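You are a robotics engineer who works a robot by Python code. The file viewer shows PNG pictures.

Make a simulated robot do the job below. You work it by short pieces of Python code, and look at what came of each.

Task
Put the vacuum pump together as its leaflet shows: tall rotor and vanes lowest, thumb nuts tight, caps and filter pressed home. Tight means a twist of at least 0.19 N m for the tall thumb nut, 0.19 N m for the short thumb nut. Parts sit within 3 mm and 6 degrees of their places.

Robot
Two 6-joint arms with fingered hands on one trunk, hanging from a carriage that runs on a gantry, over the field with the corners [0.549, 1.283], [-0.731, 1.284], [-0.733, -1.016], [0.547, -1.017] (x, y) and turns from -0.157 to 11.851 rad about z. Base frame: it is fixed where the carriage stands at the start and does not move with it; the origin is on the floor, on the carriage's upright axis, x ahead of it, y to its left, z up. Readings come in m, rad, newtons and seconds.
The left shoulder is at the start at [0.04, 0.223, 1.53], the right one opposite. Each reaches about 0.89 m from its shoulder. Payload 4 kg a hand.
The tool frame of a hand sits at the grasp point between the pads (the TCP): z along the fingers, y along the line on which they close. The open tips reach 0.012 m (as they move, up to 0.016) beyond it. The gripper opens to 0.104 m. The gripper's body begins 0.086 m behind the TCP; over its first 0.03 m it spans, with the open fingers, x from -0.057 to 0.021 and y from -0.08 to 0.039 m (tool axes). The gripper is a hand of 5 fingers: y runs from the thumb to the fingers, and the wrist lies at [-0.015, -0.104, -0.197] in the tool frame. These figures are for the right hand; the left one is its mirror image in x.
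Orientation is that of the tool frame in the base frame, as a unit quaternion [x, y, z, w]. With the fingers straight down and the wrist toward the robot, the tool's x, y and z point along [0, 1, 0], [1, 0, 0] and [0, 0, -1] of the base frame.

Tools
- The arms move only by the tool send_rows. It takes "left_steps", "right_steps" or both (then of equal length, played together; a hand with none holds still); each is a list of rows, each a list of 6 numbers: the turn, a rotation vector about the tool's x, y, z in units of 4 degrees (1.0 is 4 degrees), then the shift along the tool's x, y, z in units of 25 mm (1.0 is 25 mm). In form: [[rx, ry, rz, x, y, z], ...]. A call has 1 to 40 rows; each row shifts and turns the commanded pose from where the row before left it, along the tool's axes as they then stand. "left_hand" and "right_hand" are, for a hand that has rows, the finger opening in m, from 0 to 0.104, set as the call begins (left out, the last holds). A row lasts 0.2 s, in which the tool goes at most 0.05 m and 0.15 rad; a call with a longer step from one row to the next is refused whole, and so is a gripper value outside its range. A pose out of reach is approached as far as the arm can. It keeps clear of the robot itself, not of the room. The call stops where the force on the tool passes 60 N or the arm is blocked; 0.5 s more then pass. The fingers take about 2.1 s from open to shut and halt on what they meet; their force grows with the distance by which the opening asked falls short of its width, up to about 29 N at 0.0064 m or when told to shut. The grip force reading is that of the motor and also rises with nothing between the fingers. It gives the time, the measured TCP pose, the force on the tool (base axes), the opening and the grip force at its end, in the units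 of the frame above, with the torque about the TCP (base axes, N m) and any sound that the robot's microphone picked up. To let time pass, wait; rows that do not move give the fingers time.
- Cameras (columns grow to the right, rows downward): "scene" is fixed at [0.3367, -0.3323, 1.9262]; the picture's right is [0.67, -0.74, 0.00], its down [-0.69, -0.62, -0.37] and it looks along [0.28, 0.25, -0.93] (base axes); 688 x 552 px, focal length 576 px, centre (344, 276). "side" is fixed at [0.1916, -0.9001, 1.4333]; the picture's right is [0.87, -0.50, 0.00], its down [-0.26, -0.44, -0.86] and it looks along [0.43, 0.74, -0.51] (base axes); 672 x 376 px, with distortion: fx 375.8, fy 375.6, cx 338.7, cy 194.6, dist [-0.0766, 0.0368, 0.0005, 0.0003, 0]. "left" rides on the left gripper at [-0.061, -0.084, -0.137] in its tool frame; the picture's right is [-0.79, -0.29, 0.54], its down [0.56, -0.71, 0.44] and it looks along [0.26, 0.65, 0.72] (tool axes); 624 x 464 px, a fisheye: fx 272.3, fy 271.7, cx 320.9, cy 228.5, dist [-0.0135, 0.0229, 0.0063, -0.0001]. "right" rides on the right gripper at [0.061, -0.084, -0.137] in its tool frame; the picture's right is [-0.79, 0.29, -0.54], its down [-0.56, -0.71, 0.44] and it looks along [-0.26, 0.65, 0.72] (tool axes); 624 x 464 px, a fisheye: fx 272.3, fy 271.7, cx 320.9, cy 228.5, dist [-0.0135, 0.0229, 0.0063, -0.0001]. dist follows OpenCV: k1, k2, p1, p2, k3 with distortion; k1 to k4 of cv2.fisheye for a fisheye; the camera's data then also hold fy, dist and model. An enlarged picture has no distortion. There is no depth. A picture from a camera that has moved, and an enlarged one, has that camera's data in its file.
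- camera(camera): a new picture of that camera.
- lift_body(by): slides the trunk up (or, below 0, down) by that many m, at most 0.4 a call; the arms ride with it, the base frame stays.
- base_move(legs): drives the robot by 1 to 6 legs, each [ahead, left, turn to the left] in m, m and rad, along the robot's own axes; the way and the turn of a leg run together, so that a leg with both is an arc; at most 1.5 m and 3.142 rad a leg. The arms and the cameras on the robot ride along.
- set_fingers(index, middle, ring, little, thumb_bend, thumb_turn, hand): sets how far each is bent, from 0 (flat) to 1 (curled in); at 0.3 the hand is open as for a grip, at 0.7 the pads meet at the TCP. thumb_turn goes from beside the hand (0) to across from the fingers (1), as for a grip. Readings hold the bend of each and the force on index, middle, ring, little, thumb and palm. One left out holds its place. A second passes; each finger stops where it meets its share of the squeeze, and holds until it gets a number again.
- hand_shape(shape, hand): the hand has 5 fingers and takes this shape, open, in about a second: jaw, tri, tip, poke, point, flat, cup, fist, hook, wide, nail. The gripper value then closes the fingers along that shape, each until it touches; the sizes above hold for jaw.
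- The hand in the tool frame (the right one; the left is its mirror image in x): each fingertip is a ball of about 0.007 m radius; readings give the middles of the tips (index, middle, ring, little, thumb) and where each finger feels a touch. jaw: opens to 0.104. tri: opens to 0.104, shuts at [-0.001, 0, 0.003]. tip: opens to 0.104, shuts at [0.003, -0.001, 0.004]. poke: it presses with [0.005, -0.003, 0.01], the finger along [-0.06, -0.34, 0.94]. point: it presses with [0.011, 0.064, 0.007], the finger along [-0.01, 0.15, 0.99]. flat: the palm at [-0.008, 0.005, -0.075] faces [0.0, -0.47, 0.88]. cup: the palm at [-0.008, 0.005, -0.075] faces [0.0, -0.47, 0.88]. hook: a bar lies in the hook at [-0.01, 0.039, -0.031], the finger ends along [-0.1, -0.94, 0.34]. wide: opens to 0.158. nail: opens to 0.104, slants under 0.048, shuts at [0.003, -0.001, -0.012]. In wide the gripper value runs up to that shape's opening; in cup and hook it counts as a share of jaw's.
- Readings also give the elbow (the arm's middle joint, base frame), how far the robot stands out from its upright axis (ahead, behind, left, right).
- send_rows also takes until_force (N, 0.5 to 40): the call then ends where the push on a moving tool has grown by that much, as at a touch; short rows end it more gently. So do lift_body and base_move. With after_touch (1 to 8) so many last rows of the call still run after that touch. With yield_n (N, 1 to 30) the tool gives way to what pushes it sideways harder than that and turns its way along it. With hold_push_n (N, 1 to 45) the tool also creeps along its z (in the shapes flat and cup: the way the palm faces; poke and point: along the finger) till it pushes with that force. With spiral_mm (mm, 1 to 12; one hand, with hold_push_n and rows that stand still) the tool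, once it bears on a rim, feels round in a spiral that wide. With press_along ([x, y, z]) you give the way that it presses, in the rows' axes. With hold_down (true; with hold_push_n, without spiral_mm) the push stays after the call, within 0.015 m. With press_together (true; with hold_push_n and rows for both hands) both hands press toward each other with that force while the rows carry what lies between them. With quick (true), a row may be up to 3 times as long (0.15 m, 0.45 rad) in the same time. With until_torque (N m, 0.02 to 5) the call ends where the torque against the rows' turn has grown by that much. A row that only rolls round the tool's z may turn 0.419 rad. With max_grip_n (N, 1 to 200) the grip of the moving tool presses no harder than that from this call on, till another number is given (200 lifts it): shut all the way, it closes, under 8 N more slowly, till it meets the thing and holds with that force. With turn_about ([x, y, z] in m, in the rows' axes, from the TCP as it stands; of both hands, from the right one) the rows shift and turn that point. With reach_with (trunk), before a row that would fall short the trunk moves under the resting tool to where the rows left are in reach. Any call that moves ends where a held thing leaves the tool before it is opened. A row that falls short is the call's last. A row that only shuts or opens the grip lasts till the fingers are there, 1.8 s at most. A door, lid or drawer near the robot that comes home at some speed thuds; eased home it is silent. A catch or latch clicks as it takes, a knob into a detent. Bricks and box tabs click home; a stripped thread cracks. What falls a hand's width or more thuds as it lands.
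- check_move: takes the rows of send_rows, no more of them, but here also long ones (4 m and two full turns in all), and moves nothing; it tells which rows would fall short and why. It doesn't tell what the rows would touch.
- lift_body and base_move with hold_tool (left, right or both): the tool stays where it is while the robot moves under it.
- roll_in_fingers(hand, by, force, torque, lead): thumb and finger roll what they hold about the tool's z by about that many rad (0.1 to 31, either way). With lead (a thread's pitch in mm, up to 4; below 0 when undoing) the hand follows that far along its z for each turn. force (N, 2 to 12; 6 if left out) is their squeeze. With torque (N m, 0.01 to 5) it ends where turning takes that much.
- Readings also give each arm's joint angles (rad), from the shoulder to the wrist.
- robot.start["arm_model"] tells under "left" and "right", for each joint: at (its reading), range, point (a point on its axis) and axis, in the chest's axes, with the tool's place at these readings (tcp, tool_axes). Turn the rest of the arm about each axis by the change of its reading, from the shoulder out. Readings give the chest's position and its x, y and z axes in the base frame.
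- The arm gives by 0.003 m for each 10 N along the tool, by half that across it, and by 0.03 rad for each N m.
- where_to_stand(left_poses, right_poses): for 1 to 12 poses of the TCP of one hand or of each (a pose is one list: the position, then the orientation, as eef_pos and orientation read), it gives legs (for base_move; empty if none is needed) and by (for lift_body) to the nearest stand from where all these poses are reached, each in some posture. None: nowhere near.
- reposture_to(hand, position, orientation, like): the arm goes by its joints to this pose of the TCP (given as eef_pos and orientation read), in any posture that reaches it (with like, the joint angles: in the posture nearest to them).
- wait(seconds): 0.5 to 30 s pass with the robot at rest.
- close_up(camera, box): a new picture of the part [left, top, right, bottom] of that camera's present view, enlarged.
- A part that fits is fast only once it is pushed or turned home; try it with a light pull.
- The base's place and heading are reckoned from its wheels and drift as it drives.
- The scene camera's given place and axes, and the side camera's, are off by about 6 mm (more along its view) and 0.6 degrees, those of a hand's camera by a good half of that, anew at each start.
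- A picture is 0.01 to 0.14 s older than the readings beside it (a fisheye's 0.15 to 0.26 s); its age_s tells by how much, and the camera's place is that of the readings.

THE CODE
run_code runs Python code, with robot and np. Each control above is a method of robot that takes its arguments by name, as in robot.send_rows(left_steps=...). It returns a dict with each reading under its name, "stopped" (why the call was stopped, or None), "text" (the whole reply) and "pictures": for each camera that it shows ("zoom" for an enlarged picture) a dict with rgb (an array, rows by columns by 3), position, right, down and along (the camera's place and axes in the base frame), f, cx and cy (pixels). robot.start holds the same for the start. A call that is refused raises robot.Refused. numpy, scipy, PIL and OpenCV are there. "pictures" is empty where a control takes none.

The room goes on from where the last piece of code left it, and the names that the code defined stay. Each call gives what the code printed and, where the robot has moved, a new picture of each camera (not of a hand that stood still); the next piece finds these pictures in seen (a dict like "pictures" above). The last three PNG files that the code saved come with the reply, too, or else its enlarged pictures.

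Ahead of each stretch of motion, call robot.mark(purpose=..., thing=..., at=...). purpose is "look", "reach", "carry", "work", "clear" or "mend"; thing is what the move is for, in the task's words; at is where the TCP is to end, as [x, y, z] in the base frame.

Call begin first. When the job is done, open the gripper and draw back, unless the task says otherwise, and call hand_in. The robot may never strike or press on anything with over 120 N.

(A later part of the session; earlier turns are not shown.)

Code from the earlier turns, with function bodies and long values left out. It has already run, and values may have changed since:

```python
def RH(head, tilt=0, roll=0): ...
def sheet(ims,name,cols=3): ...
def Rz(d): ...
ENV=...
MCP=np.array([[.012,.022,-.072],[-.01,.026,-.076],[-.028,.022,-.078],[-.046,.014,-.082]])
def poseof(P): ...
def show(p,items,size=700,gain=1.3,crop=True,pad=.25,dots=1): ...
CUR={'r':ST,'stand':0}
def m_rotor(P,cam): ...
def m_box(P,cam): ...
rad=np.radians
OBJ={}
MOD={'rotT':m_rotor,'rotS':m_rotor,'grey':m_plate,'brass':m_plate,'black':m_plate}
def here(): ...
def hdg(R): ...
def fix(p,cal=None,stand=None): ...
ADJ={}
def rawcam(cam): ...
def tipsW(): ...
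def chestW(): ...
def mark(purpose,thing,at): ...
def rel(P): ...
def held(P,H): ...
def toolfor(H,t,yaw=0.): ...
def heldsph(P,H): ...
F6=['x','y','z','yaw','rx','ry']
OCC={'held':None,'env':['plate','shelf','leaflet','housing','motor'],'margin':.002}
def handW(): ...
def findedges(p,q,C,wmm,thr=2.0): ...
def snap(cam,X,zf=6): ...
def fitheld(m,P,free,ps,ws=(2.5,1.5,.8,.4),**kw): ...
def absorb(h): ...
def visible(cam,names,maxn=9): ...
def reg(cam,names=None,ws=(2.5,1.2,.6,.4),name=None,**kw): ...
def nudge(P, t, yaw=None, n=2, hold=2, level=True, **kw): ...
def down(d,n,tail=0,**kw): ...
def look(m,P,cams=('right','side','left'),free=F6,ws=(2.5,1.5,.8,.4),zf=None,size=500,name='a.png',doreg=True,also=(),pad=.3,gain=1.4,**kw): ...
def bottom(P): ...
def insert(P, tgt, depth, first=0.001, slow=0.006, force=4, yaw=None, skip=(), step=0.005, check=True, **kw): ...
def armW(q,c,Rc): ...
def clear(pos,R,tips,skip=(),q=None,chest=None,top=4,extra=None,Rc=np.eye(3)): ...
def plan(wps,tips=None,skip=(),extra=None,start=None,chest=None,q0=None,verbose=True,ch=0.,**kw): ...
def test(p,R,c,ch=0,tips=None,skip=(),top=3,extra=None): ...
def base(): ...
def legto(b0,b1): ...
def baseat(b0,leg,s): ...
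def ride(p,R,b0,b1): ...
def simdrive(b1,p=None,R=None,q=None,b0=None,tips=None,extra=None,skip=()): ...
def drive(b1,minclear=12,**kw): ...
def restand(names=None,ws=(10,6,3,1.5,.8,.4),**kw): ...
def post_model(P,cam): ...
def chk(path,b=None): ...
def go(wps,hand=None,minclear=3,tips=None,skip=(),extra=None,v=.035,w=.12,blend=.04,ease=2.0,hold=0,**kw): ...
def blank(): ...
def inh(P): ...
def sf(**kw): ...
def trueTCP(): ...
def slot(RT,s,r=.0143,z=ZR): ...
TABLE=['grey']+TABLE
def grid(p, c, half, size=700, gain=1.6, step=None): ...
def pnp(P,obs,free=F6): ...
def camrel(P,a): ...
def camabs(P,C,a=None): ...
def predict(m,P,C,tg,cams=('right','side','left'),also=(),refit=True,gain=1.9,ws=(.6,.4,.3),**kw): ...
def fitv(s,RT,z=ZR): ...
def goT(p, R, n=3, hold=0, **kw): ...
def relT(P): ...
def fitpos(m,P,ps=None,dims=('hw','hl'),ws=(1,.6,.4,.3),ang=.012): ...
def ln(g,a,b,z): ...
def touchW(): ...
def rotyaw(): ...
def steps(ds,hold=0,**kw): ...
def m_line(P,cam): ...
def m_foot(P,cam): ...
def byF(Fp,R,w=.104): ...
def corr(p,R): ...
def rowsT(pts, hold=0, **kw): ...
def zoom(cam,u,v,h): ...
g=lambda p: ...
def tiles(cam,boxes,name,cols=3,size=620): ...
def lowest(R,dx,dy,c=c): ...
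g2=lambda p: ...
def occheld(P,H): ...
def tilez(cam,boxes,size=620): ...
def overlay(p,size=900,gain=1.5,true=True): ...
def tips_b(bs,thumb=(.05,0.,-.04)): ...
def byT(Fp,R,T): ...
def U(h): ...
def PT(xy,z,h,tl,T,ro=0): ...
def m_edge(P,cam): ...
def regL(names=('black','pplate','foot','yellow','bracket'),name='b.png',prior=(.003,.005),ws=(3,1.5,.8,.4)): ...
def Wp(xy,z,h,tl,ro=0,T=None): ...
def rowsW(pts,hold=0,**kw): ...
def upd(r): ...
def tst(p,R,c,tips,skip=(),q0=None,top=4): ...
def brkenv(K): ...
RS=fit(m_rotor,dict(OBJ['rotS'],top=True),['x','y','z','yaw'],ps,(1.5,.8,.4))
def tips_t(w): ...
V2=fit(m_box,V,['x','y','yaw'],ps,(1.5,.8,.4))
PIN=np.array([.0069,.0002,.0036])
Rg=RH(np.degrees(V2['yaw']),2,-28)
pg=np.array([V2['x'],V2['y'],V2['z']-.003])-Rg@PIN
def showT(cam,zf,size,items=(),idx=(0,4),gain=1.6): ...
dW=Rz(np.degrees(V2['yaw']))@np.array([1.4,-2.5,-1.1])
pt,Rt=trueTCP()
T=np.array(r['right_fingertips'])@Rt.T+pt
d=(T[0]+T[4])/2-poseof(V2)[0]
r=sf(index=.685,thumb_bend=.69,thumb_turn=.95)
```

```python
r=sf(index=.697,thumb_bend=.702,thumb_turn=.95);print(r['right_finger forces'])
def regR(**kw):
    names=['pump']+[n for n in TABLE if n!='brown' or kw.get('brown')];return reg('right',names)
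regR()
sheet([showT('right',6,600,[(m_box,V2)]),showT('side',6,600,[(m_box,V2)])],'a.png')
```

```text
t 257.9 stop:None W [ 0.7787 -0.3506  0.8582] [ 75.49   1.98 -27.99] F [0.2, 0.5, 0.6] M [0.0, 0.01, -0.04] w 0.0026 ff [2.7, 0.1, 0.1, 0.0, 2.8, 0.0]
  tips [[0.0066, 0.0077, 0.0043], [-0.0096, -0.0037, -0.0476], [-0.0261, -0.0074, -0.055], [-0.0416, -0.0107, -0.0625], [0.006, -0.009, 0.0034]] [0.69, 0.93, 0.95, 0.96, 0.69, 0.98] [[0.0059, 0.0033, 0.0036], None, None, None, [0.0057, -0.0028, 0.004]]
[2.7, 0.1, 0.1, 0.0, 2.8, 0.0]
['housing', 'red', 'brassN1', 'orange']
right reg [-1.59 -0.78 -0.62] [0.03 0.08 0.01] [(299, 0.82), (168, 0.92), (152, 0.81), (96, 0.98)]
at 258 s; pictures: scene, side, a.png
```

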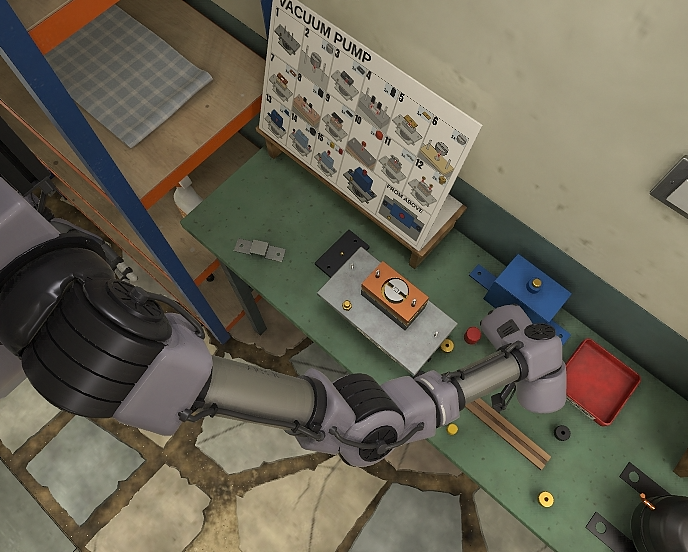

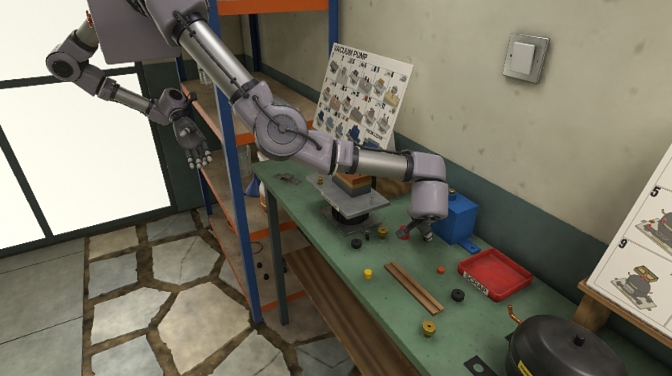

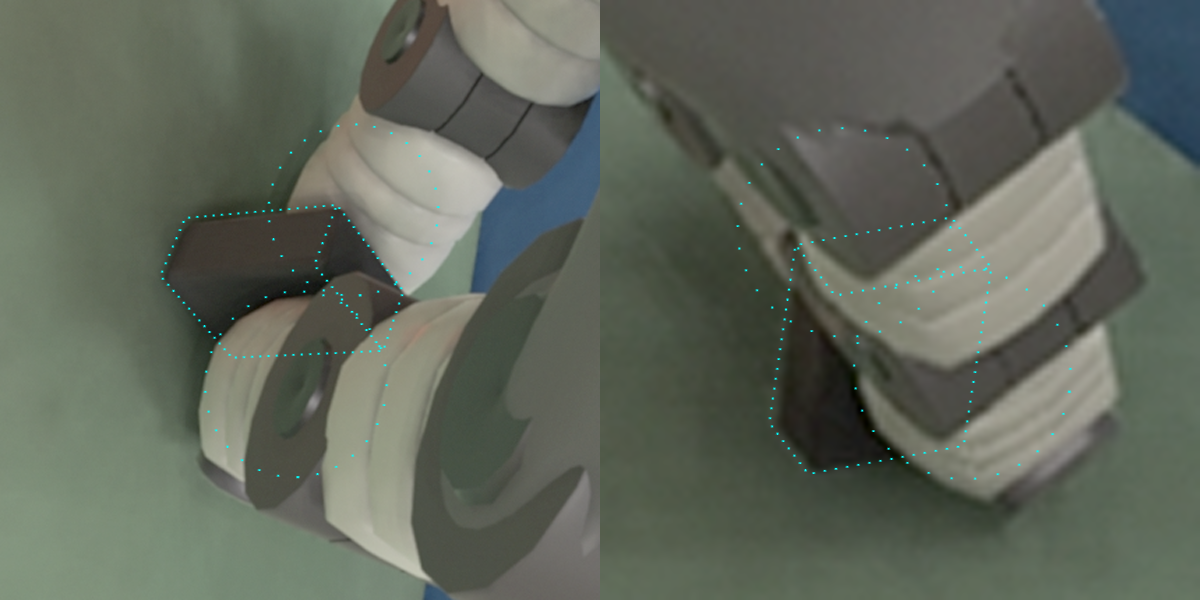

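```python
ZS=.9903
Vh=dict(V2,rx=0,ry=0);Cv=camrel(Vh,ADJ['right']);Hv=relT(Vh);Sv=heldsph(Vh,Hv);ENV.pop('vS2',None)
tg=slot(RS,-1,.0138,ZS);mark('carry','short vane',tg+[0,0,.01])
pt,Rt=toolfor(Hv,tg+[0,0,.015+.009],np.degrees(RS['yaw']));print(pt,hdg(Rt))
p0,R0n=here()
wps=[(p0+[-.008,0,.07],R0n),(np.array([.715,-.285,1.04]),RH(35,2,-28)),(pt+[0,-.005,.035],Rt),(pt+[0,0,.001],Rt)]
r=go(wps,extra=Sv,skip=('table',),v=.035,w=.13,hold=2);print(r['right_fingertips'],r['right_touch'])
occheld(held(Vh,Hv),Hv)
Pp,Pf=predict(m_box,Vh,Cv,tg,also=[(m_rotor,RS)])
```

```text
[ 0.6611 -0.1817  1.0171] [ -0.0616   1.9823 -27.9031]
16 rows ikerr 0.0000 margins [0.9  0.24 0.27 1.42 0.65 0.87] |j6|>0.79 qend [-0.16 -0.16  2.15 -0.51 -1.23 -0.26] 
   [(4.0, 'housing', 'l', 0.0), (10.3, 'stack', 'held', 0.98), (13.8, 'studR', 'held', 0.9), (17.3, 'red', 'i', 0.0), (30.0, 'neck', 'l', 0.0), (38.7, 'studL', 't', 0.98)]
t 261.6 stop:None W [ 0.6605 -0.1827  1.0199] [  0.09   1.91 -27.74] F [-0.2, 1.1, 0.2] M [-0.01, 0.01, -0.01] w 0.0023 ff [2.7, 0.0, 0.1, 0.0, 2.7, 0.0]
  > right joints allow a turn about the tool's z of: [0.0, -1.222]
  miss mm [-0.59 -1.02  1.77] deg [0.16 0.08 0.16]
[[0.0066, 0.0077, 0.0043], [-0.0096, -0.0037, -0.0476], [-0.0261, -0.0074, -0.055], [-0.0416, -0.0107, -0.0625], [0.0066, -0.0088, 0.003]] [[0.006, 0.003, 0.004], None, None, None, [0.0059, -0.0033, 0.004]]
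['black', 'yellow', 'blackN2', 'brassN2', 'orange', 'brown']
right reg [ 0.2   1.55 -0.3 ] [-0.04  0.09 -0.15] [(318, 0.87), (126, 0.91), (150, 0.69), (155, 0.71), (109, 0.65), (210, 0.82)]
['black', 'housing', 'bracket', 'yellow', 'blackN1', 'blackN2', 'brassN2', 'orange', 'brown']
left reg [ 0.03 -1.04  0.79] [ 0.02 -0.01 -0.14] [(318, 0.96), (243, 0.81), (424, 0.6), (127, 0.75), (157, 0.76), (111, 0.59), (157, 0.78), (20, 0.35), (268, 0.77)]
pred [-0.52 -0.11  9.92] [-0.1   0.13  0.16]
{'x': 661.24, 'y': -176.83, 'z': 1015.33, 'yaw': -5.42, 'rx': 1.93, 'ry': 1.2} [('right', 50, 0.86), ('side', 45, 0.78), ('left', 57, 0.6)]
fit [-0.33  0.79 10.08]
at 262 s; pictures: scene, right, side, a.png
```

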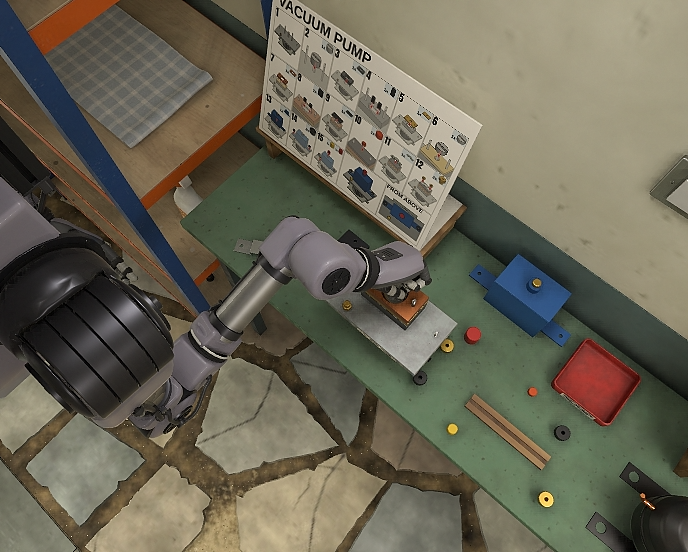

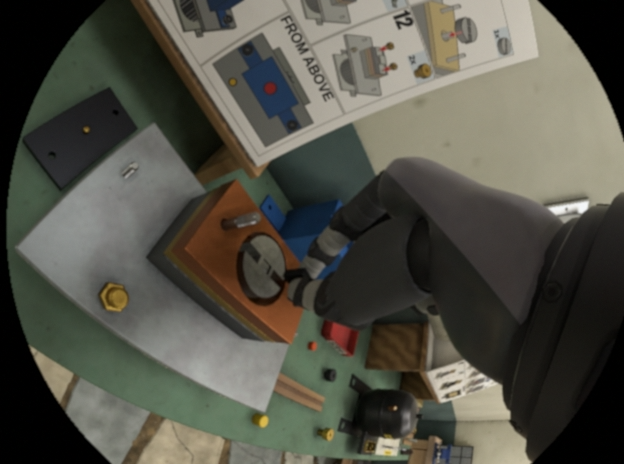

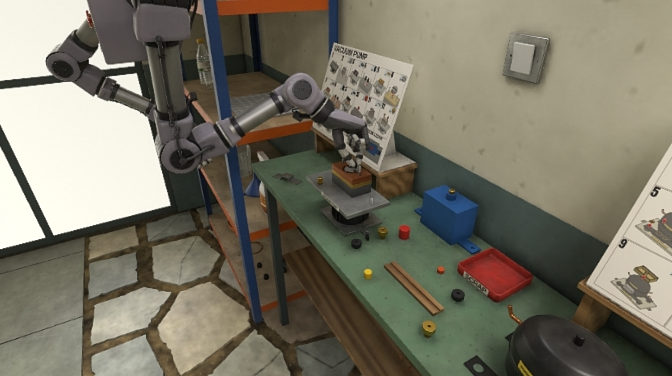

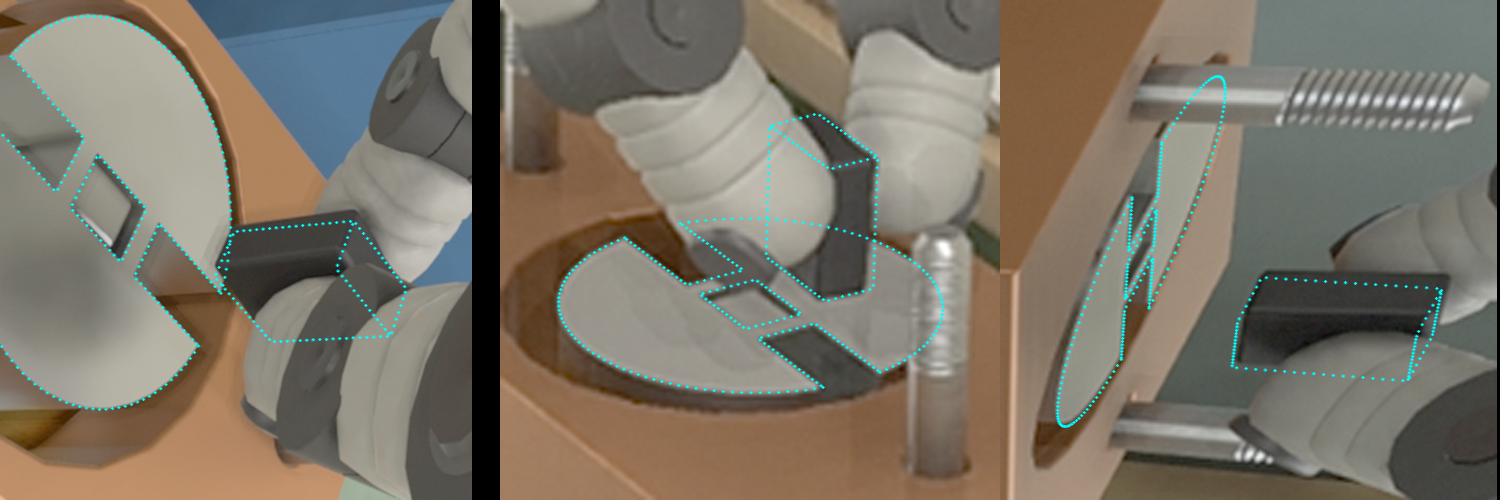

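```python
Pf2=fitheld(m_box,Pf,F6,look.ps,(.5,.3,.25));print(np.round((bottom(Pf2)-tg)*1000,2))
sheet([show(p,[(m_box,Pf2)],620,pad=.35,gain=2.3,dots=.6) for p in look.ps],'a.png')
```

```text
{'x': 661.54, 'y': -176.72, 'z': 1015.26, 'yaw': -8.13, 'rx': 0.09, 'ry': 2.85} [('right', 51, 0.92), ('side', 47, 0.83), ('left', 60, 0.55)]
[-0.46  0.42 10.02]
at 262 s; pictures: a.png
```

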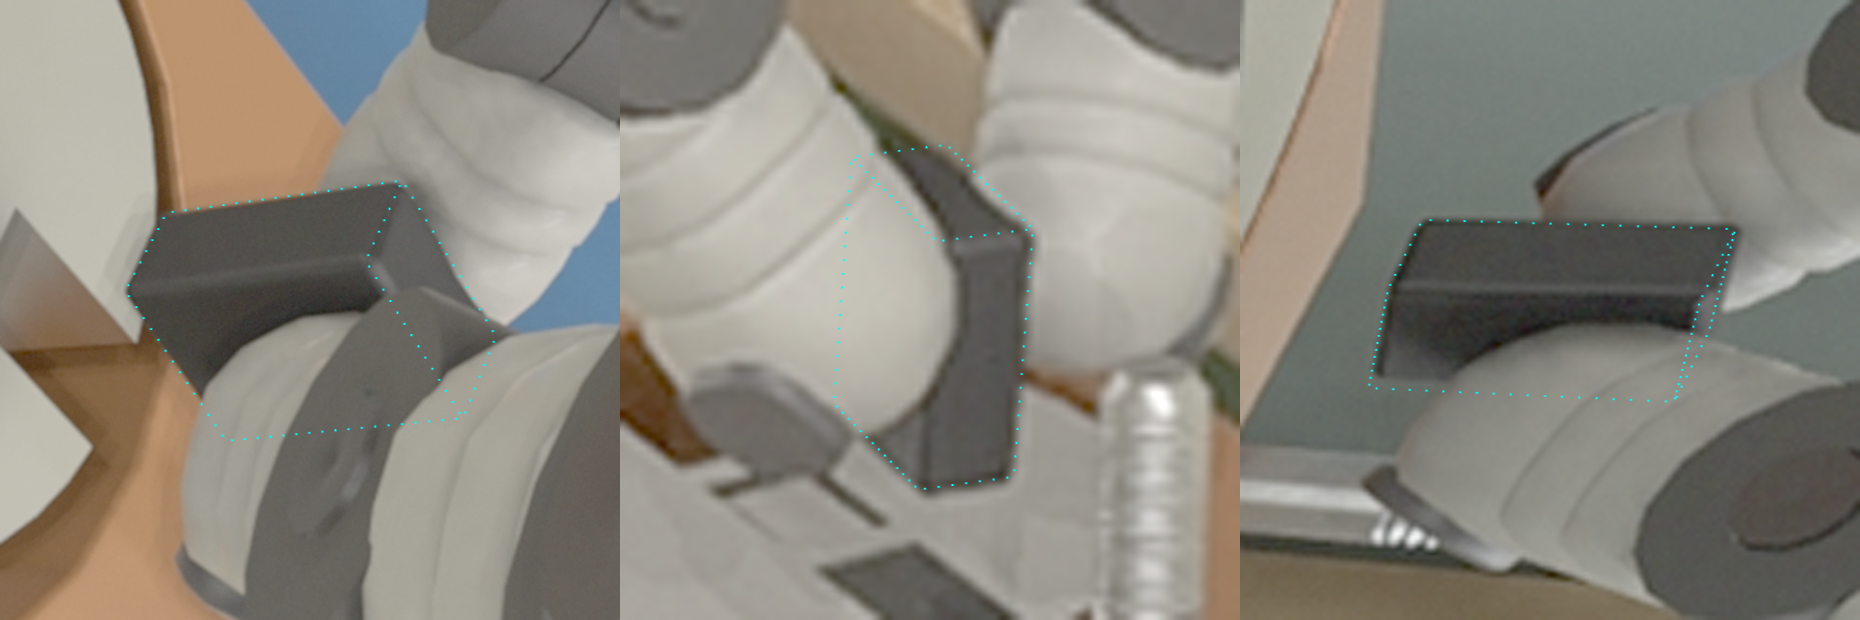

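```python
Pm=dict(Pf2,yaw=rad(-6.5),ry=rad(2.2),rx=rad(.5),x=.6614,y=-.17675);Cv=camrel(Pm,ADJ['right'])
Pn=nudge(Pm,tg+[0,0,.015+.0025],yaw=np.degrees(RS['yaw']))
occheld(Pn,rel(Pn))
Pp,Pf=predict(m_box,Pm,Cv,tg,also=[(m_rotor,RS)])
sheet([show(p,[(m_box,Pp),(m_rotor,RS)],620,pad=.05,gain=2.2,dots=.6) for p in look.ps],'a.png')
```

```text
t 262.7 stop:None W [ 0.6602 -0.1824  1.0121] [  6.35   4.1  -28.28] F [0.5, -0.2, -0.2] M [-0.02, -0.01, -0.05] w 0.0023 ff [2.6, 0.0, 0.1, 0.1, 2.7, 0.0]
  > right joints allow a turn about the tool's z of: [0.175, -1.396]
['black', 'yellow', 'blackN2', 'orange', 'brown']
right reg [ 0.09  2.11 -0.31] [-0.02  0.04 -0.22] [(292, 0.8), (126, 0.93), (154, 0.72), (109, 0.66), (195, 0.81)]
['black', 'housing', 'bracket', 'yellow', 'blackN1', 'blackN2', 'brassN2', 'orange', 'brown']
left reg [ 0.03 -0.8   1.1 ] [ 0.05 -0.01 -0.14] [(318, 0.95), (235, 0.84), (424, 0.59), (127, 0.83), (157, 0.8), (109, 0.47), (157, 0.83), (20, 0.25), (247, 0.62)]
pred [0.15 1.2  3.25] [-0.34 -0.02 -0.04]
{'x': 661.8, 'y': -175.81, 'z': 1008.23, 'yaw': -2.99, 'rx': -0.67, 'ry': 0.65} [('right', 52, 0.92), ('side', 43, 0.7), ('left', 61, 0.75)]
fit [0.36 1.13 2.97]
at 263 s; pictures: scene, right, side, a.png
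```

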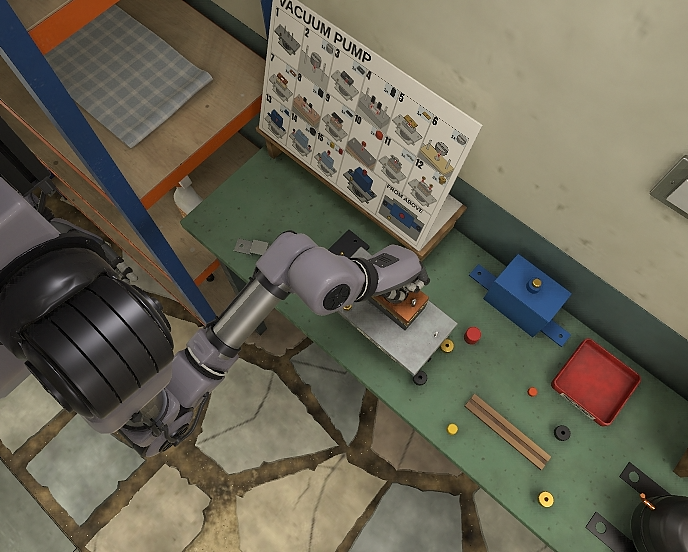

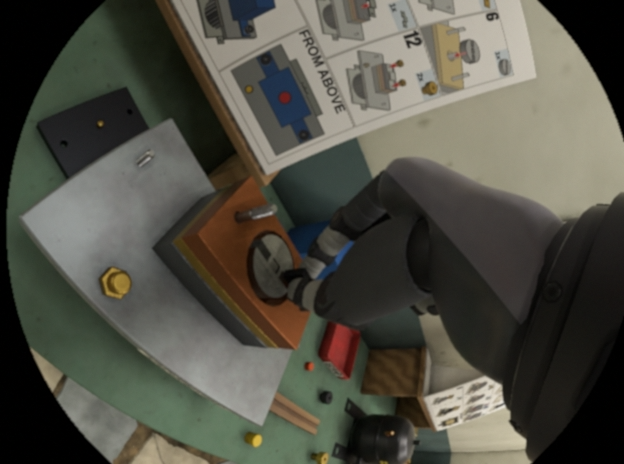

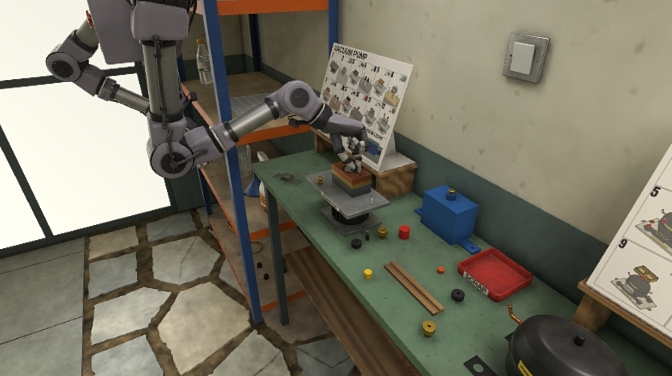

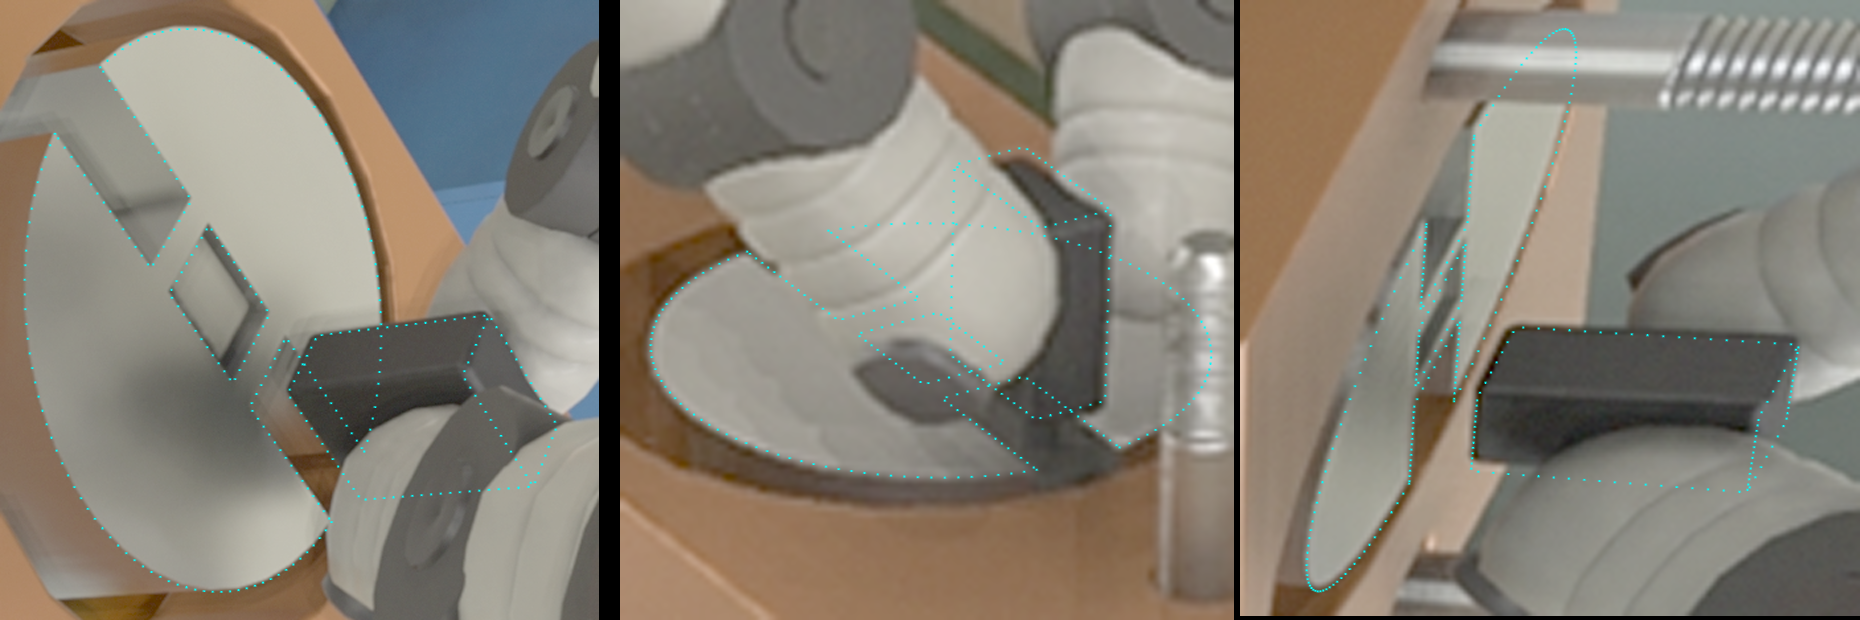

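```python
r=steps([[-.25,-1.25,-.8],[-.25,-1.25,-2.4],[-.25,-1.25,-4.6]],hold=2)
Pp,Pf=predict(m_box,Pm,Cv,tg,also=[(m_rotor,RS)],refit=False)
sheet([show(p,[(m_box,Pp),(m_rotor,RS)],620,pad=.05,gain=2.2,dots=.6) for p in look.ps],'a.png')
```

```text
t 263.8 stop:None W [ 0.6601 -0.1843  1.0075] [  6.33   4.02 -28.35] F [-0.2, 0.1, 0.3] M [0.02, -0.04, 0.03] w 0.0023 ff [2.7, 0.0, 0.1, 0.0, 2.7, 0.0]
  > right joints allow a turn about the tool's z of: [0.175, -1.396]
  tip [ 0.6678 -0.1797  1.0011] [array([ 0.6638, -0.1809,  1.001 ]), None, None, None, array([ 0.6575, -0.1813,  1.0004])]
['black', 'yellow', 'blackN2', 'orange', 'brown']
right reg [-0.11  0.73  0.31] [ 0.04  0.02 -0.03] [(253, 0.85), (126, 0.92), (151, 0.69), (109, 0.83), (187, 0.79)]
['black', 'housing', 'bracket', 'yellow', 'blackN1', 'blackN2', 'brassN2', 'orange', 'brown']
left reg [ 0.06 -1.11  0.54] [-0.   -0.03 -0.15] [(318, 0.95), (239, 0.82), (423, 0.63), (127, 0.81), (157, 0.78), (112, 0.54), (157, 0.77), (21, 0.19), (214, 0.7)]
pred [ 0.04 -0.93 -1.39] [-0.18 -0.04  0.01]
at 264 s; pictures: scene, right, side, a.png
```

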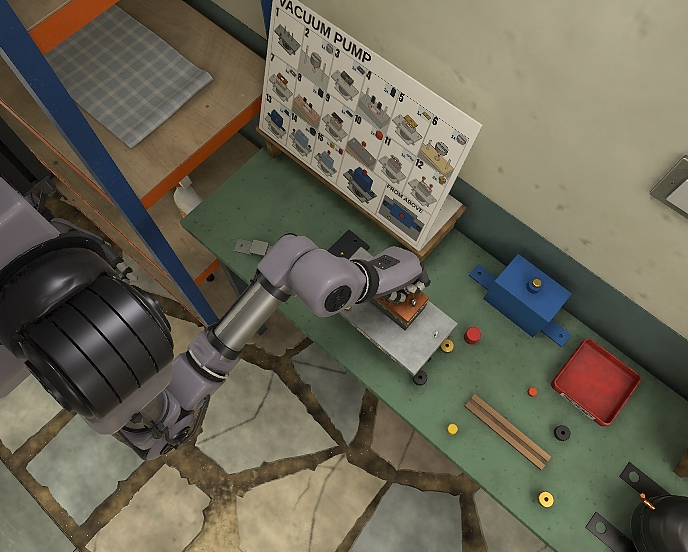

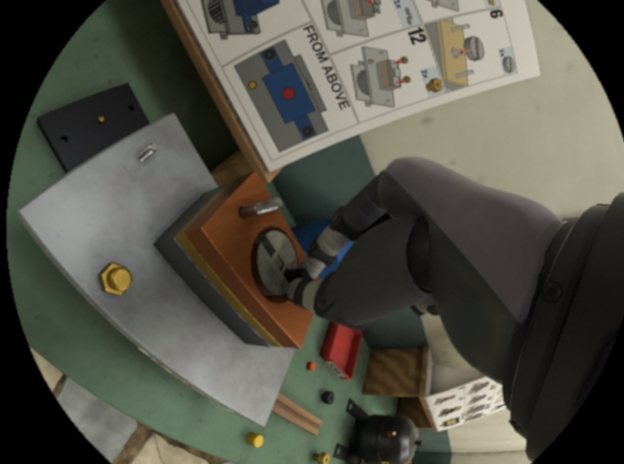

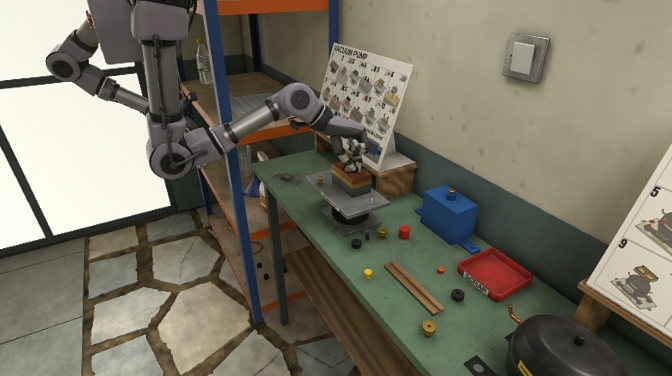

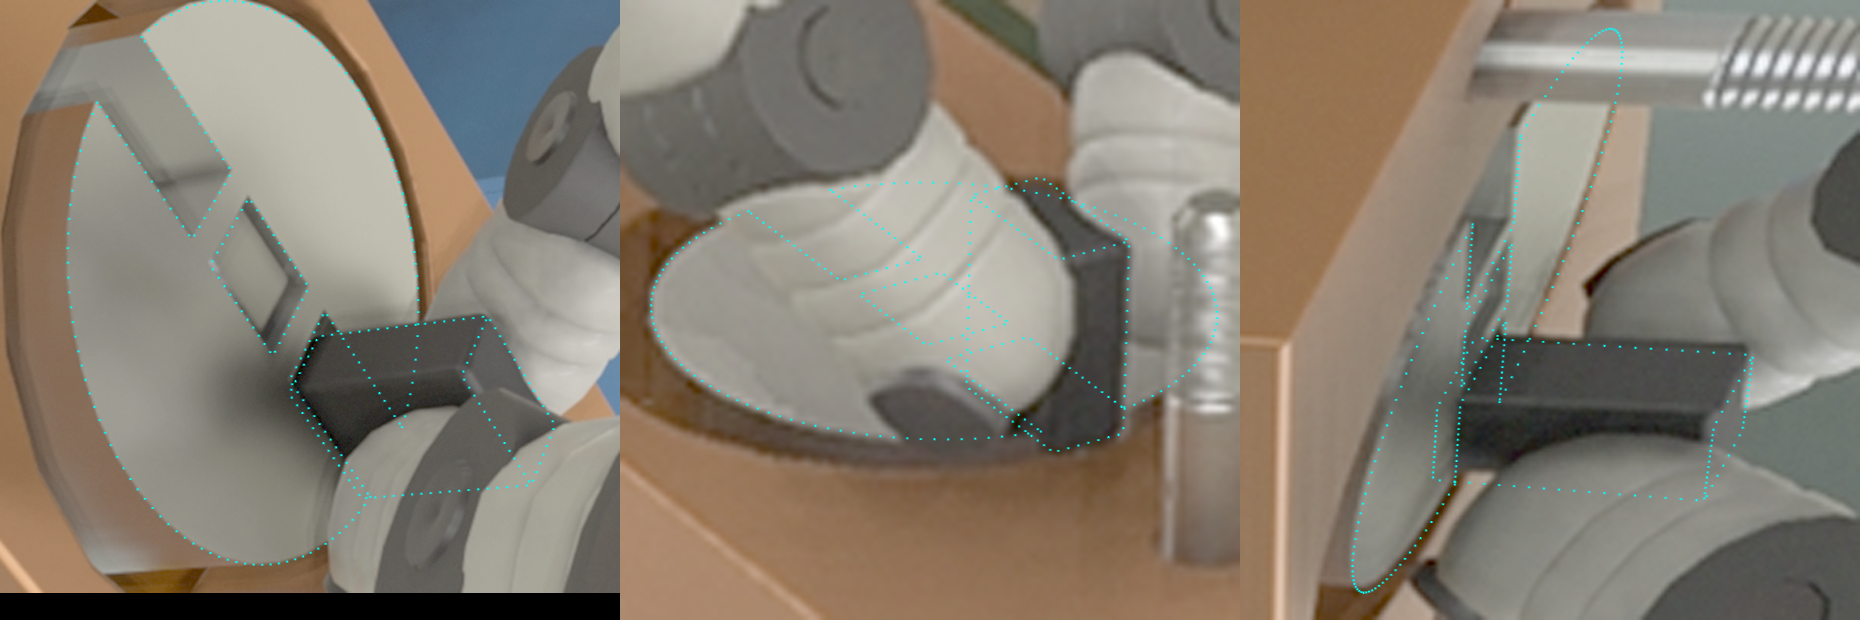

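```python
Pp,_=predict(m_box,Pm,Cv,tg,also=[(m_rotor,RS)],refit=False)
print(tipsW()); print(CUR['r']['right_bend'],CUR['r']['right_finger forces'])
```

```text
['black', 'yellow', 'blackN2', 'orange', 'brown']
right reg [ 0.08 -0.02  0.02] [0.   0.02 0.  ] [(251, 0.86), (126, 0.92), (154, 0.73), (109, 0.69), (188, 0.78)]
['black', 'housing', 'bracket', 'yellow', 'blackN1', 'blackN2', 'brassN2', 'orange', 'brown']
left reg [-0.07 -0.1  -0.05] [ 0.   -0.01  0.01] [(318, 0.88), (241, 0.81), (423, 0.6), (127, 0.83), (156, 0.8), (111, 0.52), (157, 0.78), (22, 0.27), (218, 0.69)]
pred [ 0.09 -0.93 -1.41] [-0.17 -0.04  0.03]
[[ 0.6678 -0.1797  1.0011]
 [ 0.6516 -0.171   1.0536]
 [ 0.6482 -0.1825  1.0676]
 [ 0.645  -0.193   1.0813]
 [ 0.6513 -0.1809  1.0011]]
[0.68, 0.93, 0.95, 0.96, 0.68, 0.98] [2.7, 0.0, 0.1, 0.0, 2.7, 0.0]
at 264 s; pictures: a.png
```

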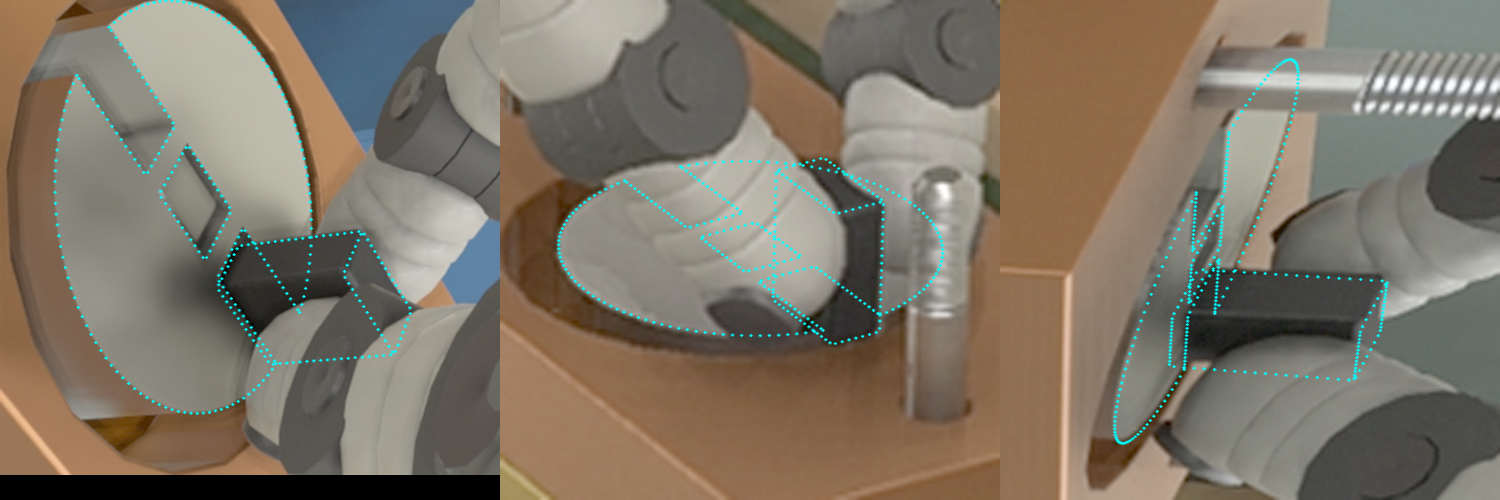

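```python
p,R=here()
mark('carry','short vane',p+[0,.0006,-.0012])
steps([[0,.6,-1.2]],hold=1,until_force=3)
r=sf(index=.66,thumb_bend=.665)
Pv=dict(Pm,x=tg[0],y=tg[1],z=ZS-.0158+.015,yaw=0,rx=0,ry=0,parts='t')
ps=[snap(k,tg,z) for k,z in (('right',6),('side',6),('left',12))]
sheet([show(p,[(m_box,Pv),(m_rotor,RS)],500,pad=.3,gain=1.9,dots=.6) for p in ps],'a.png')
```

```text
t 264.4 stop:None W [ 0.6594 -0.1831  1.0073] [  6.39   4.26 -28.29] F [0.3, 0.8, -0.4] M [0.02, -0.02, -0.02] w 0.0023 ff [3.2, 0.0, 0.0, 0.1, 2.7, 0.0]
  > right joints allow a turn about the tool's z of: [0.175, -1.396]
  tip [ 0.6671 -0.1785  1.001 ] [array([ 0.6633, -0.1783,  1.0004]), None, None, None, array([ 0.6572, -0.1794,  1.0004])]
t 265.7 stop:None W [ 0.6591 -0.1827  1.0074] [  6.26   4.12 -28.26] F [-0.9, 1.1, 1.7] M [0.02, 0.01, -0.04] w 0.0046 ff [0.0, 0.1, 0.0, 0.0, 1.3, 0.0]
  tips [[0.0058, 0.011, 0.0036], [-0.0096, -0.0037, -0.0476], [-0.0261, -0.0074, -0.055], [-0.0416, -0.0107, -0.0625], [0.0047, -0.0087, 0.0041]] [0.67, 0.93, 0.95, 0.96, 0.7, 0.99] [None, None, None, None, [0.006, -0.0118, 0.0133]]
at 266 s; pictures: scene, side, a.png
```

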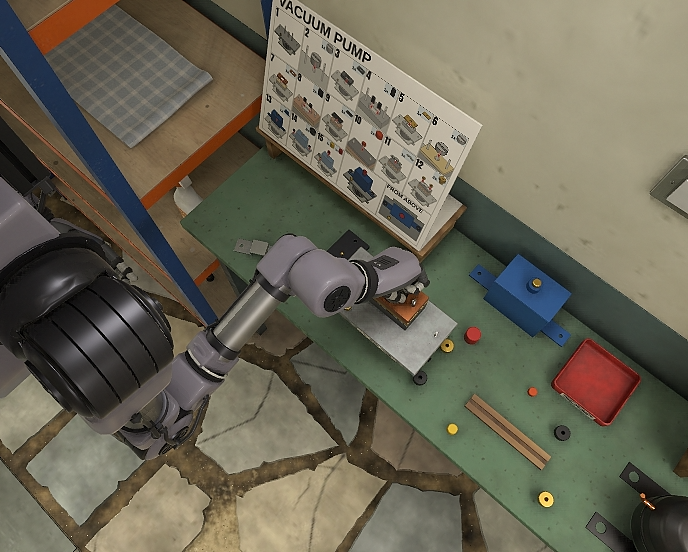

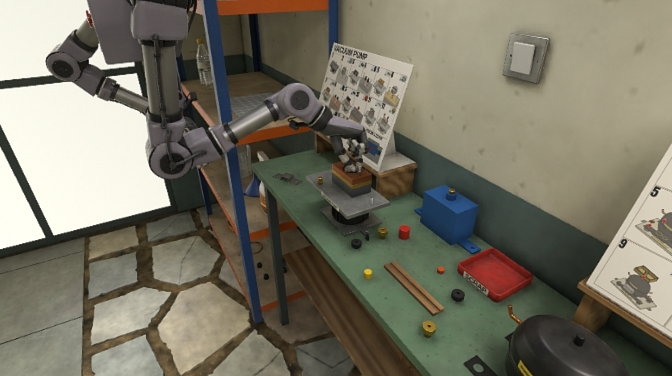

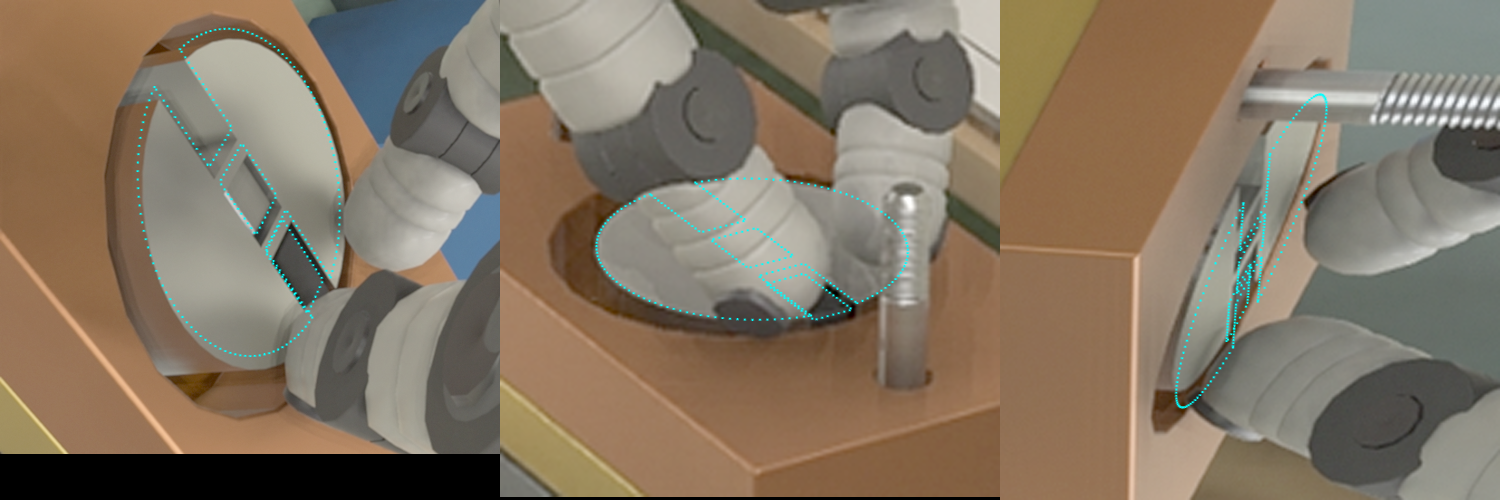

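```python
OCC['held']=None
TC=np.array(CUR['r']['right_fingertips'])
def tipsP(gap,x=.0069):
    T=TC.copy();T[0]=[x,.007+gap/2,.0036];T[4]=[x,-.007-gap/2,.0036];return T
c,Rc=chestW();print(c)
V=OBJ['vS1'];print(PIN)
for hd in(-10,-5,0,5):
  for ro in(22,25,28,32):
    R=RH(hd,2,ro);p=np.array([V['x'],V['y'],.850])-R@PIN
    print(hd,ro,tst(p,R,c,tipsP(.012),skip=('vS1',),top=5))
print('place left slot')
tl=slot(RS,+1,.0138,ZS)
for ro in(-20,-12,-6,0,6,12,24):
    R=RH(6,4,ro);p=tl+[0,0,.0105]-R@PIN
    print(ro,tst(p,R,c,tipsP(.005),skip=('stack',),top=4))
```

```text
[0.2549 0.1453 1.4219]
[0.0069 0.0002 0.0036]
-10 22 (np.float64(0.0), array([-0.35,  0.64,  1.65,  0.92, -0.55,  0.16]), [(-4.7, 'brassN1', 'i'), (2.2, 'blackN1', 't'), (4.5, 'table', 't'), (7.4, 'plate', 't'), (11.1, 'tabs', 'i')])
-10 25 (np.float64(0.0), array([-0.34,  0.66,  1.63,  1.05, -0.53,  0.09]), [(-4.8, 'brassN1', 'i'), (1.7, 'blackN1', 't'), (4.5, 'table', 't'), (11.1, 'tabs', 'i'), (11.2, 'plate', 't')])
-10 28 (np.float64(0.0), array([-0.34,  0.69,  1.6 ,  1.2 , -0.53,  0.  ]), [(-4.8, 'brassN1', 'i'), (1.2, 'blackN1', 't'), (4.5, 'table', 't'), (11.1, 'tabs', 'i'), (15.1, 'plate', 't')])
-10 32 (np.float64(0.0), array([-0.32,  0.71,  1.55,  1.4 , -0.53, -0.13]), [(-4.9, 'brassN1', 'i'), (0.4, 'blackN1', 't'), (4.5, 'table', 't'), (11.1, 'tabs', 'i'), (20.3, 'plate', 't')])
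-5 22 (np.float64(0.0), array([-0.32,  0.67,  1.63,  1.07, -0.59, -0.01]), [(-4.5, 'brassN1', 'i'), (1.8, 'blackN1', 't'), (4.5, 'table', 't'), (9.0, 'plate', 'i'), (10.0, 'tabs', 'i')])
-5 25 (np.float64(0.0), array([-0.31,  0.69,  1.6 ,  1.2 , -0.58, -0.08]), [(-4.8, 'brassN1', 'i'), (1.3, 'blackN1', 't'), (4.5, 'table', 't'), (10.0, 'tabs', 'i'), (12.9, 'plate', 'i')])
-5 28 (np.float64(0.0), array([-0.3 ,  0.71,  1.56,  1.33, -0.59, -0.16]), [(-5.0, 'brassN1', 'i'), (0.8, 'blackN1', 't'), (4.5, 'table', 't'), (10.0, 'tabs', 'i'), (16.8, 'plate', 'i')])
-5 32 (np.float64(0.0), array([-0.28,  0.73,  1.5 ,  1.51, -0.61, -0.28]), [(-5.2, 'brassN1', 'i'), (0.2, 'blackN1', 't'), (4.5, 'table', 't'), (10.0, 'tabs', 'i'), (22.0, 'plate', 'i')])
0 22 (np.float64(0.0), array([-0.29,  0.69,  1.59,  1.19, -0.64, -0.17]), [(-3.9, 'brassN1', 'i'), (1.5, 'blackN1', 't'), (4.5, 'table', 't'), (7.4, 'plate', 'i'), (8.9, 'tabs', 'i')])
0 25 (np.float64(0.0), array([-0.28,  0.71,  1.56,  1.32, -0.65, -0.24]), [(-4.3, 'brassN1', 'i'), (1.2, 'blackN1', 't'), (4.5, 'table', 't'), (8.9, 'tabs', 'i'), (11.4, 'plate', 'i')])
0 28 (np.float64(0.0), array([-0.26,  0.72,  1.51,  1.44, -0.67, -0.31]), [(-4.6, 'brassN1', 'i'), (0.8, 'blackN1', 't'), (4.5, 'table', 't'), (8.9, 'tabs', 'i'), (15.3, 'plate', 'i')])
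0 32 (np.float64(0.0), array([-0.23,  0.74,  1.44,  1.59, -0.71, -0.41]), [(-5.0, 'brassN1', 'i'), (0.3, 'blackN1', 't'), (4.5, 'table', 't'), (8.9, 'tabs', 'i'), (20.4, 'plate', 'i')])
5 22 (np.float64(0.0), array([-0.25,  0.71,  1.55,  1.3 , -0.7 , -0.31]), [(-2.8, 'brassN1', 'i'), (1.6, 'blackN1', 't'), (4.5, 'table', 't'), (5.7, 'plate', 'i'), (7.9, 'tabs', 'i')])
5 25 (np.float64(0.0), array([-0.23,  0.72,  1.51,  1.41, -0.72, -0.37]), [(-3.3, 'brassN1', 'i'), (1.3, 'blackN1', 't'), (4.5, 'table', 't'), (7.9, 'tabs', 'i'), (9.6, 'plate', 'i')])
5 28 (np.float64(0.0), array([-0.21,  0.73,  1.46,  1.51, -0.75, -0.44]), [(-3.8, 'brassN1', 'i'), (1.0, 'blackN1', 't'), (4.5, 'table', 't'), (7.9, 'tabs', 'i'), (13.6, 'plate', 'i')])
5 32 (np.float64(0.0), array([-0.17,  0.74,  1.38,  1.63, -0.8 , -0.51]), [(-4.4, 'brassN1', 'i'), (0.7, 'blackN1', 't'), (4.5, 'table', 't'), (7.9, 'tabs', 'i'), (18.7, 'plate', 'i')])
place left slot
-20 (np.float64(0.0), array([-0.21, -0.13,  2.2 , -0.3 , -1.22, -0.3 ]), [(17.4, 'studL', 't'), (43.0, 'studR', 't'), (54.8, 'plate', 't'), (63.1, 'motor', 't')])
-12 (np.float64(0.0), array([-0.21,  0.01,  2.24, -0.09, -1.29, -0.17]), [(18.1, 'studL', 'i'), (39.5, 'studR', 'r'), (54.8, 'plate', 't'), (63.1, 'motor', 't')])
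-6 (np.float64(0.0), array([-0.22,  0.13,  2.25,  0.07, -1.3 , -0.05]), [(18.1, 'studL', 'i'), (34.6, 'studR', 'r'), (54.8, 'plate', 't'), (63.1, 'motor', 't')])
0 (np.float64(0.0), array([-0.24,  0.26,  2.25,  0.23, -1.28,  0.07]), [(18.1, 'studL', 'i'), (29.7, 'studR', 'r'), (54.8, 'plate', 't'), (63.1, 'motor', 't')])
6 (np.float64(0.0), array([-0.27,  0.39,  2.25,  0.38, -1.21,  0.19]), [(18.1, 'studL', 'i'), (24.9, 'studR', 'r'), (54.8, 'plate', 't'), (63.1, 'motor', 't')])
12 (np.float64(0.0), array([-0.29,  0.51,  2.23,  0.54, -1.11,  0.27]), [(18.1, 'studL', 'i'), (20.3, 'studR', 'r'), (54.8, 'plate', 't'), (63.1, 'motor', 't')])
24 (np.float64(0.0), array([-0.34,  0.71,  2.16,  0.85, -0.89,  0.34]), [(10.7, 'studR', 'r'), (18.1, 'studL', 'i'), (54.8, 'plate', 't'), (63.1, 'motor', 't')])
at 266 s; pictures: none, as the robot has not moved
```

```python
reg('right')
p,R=trueTCP()
ims=[overlay(snap('left',p+[0,0,.025],4),640),overlay(snap('side',p+[0,0,.025],6),640),overlay(snap('right',p+R@[0,.0,-.02],1.6),640)]
sheet(ims,'a.png',3)
X=np.array([.643,-.278,.85])
it=[(MOD[n],OBJ[n]) for n in('vS1','brassN1','blackN1')]
sheet([show(snap(k,X,z),it,640,pad=.15,gain=1.8,dots=.5) for k,z in(('side',6),('scene',6),('left',6))],'b.png',3)
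print(fix(rawcam('left'))['position'],MCP)
```

```text
['black', 'yellow', 'blackN2', 'brassN2', 'orange', 'brown']
right reg [ 1.58  0.84 -0.83] [0.03 0.07 0.01] [(266, 0.8), (126, 0.89), (153, 0.71), (144, 0.58), (109, 0.84), (188, 0.8)]
[0.383  0.372  1.0765] [[ 0.012  0.022 -0.072]
 [-0.01   0.026 -0.076]
 [-0.028  0.022 -0.078]
 [-0.046  0.014 -0.082]]
at 266 s; pictures: a.png, b.png
```

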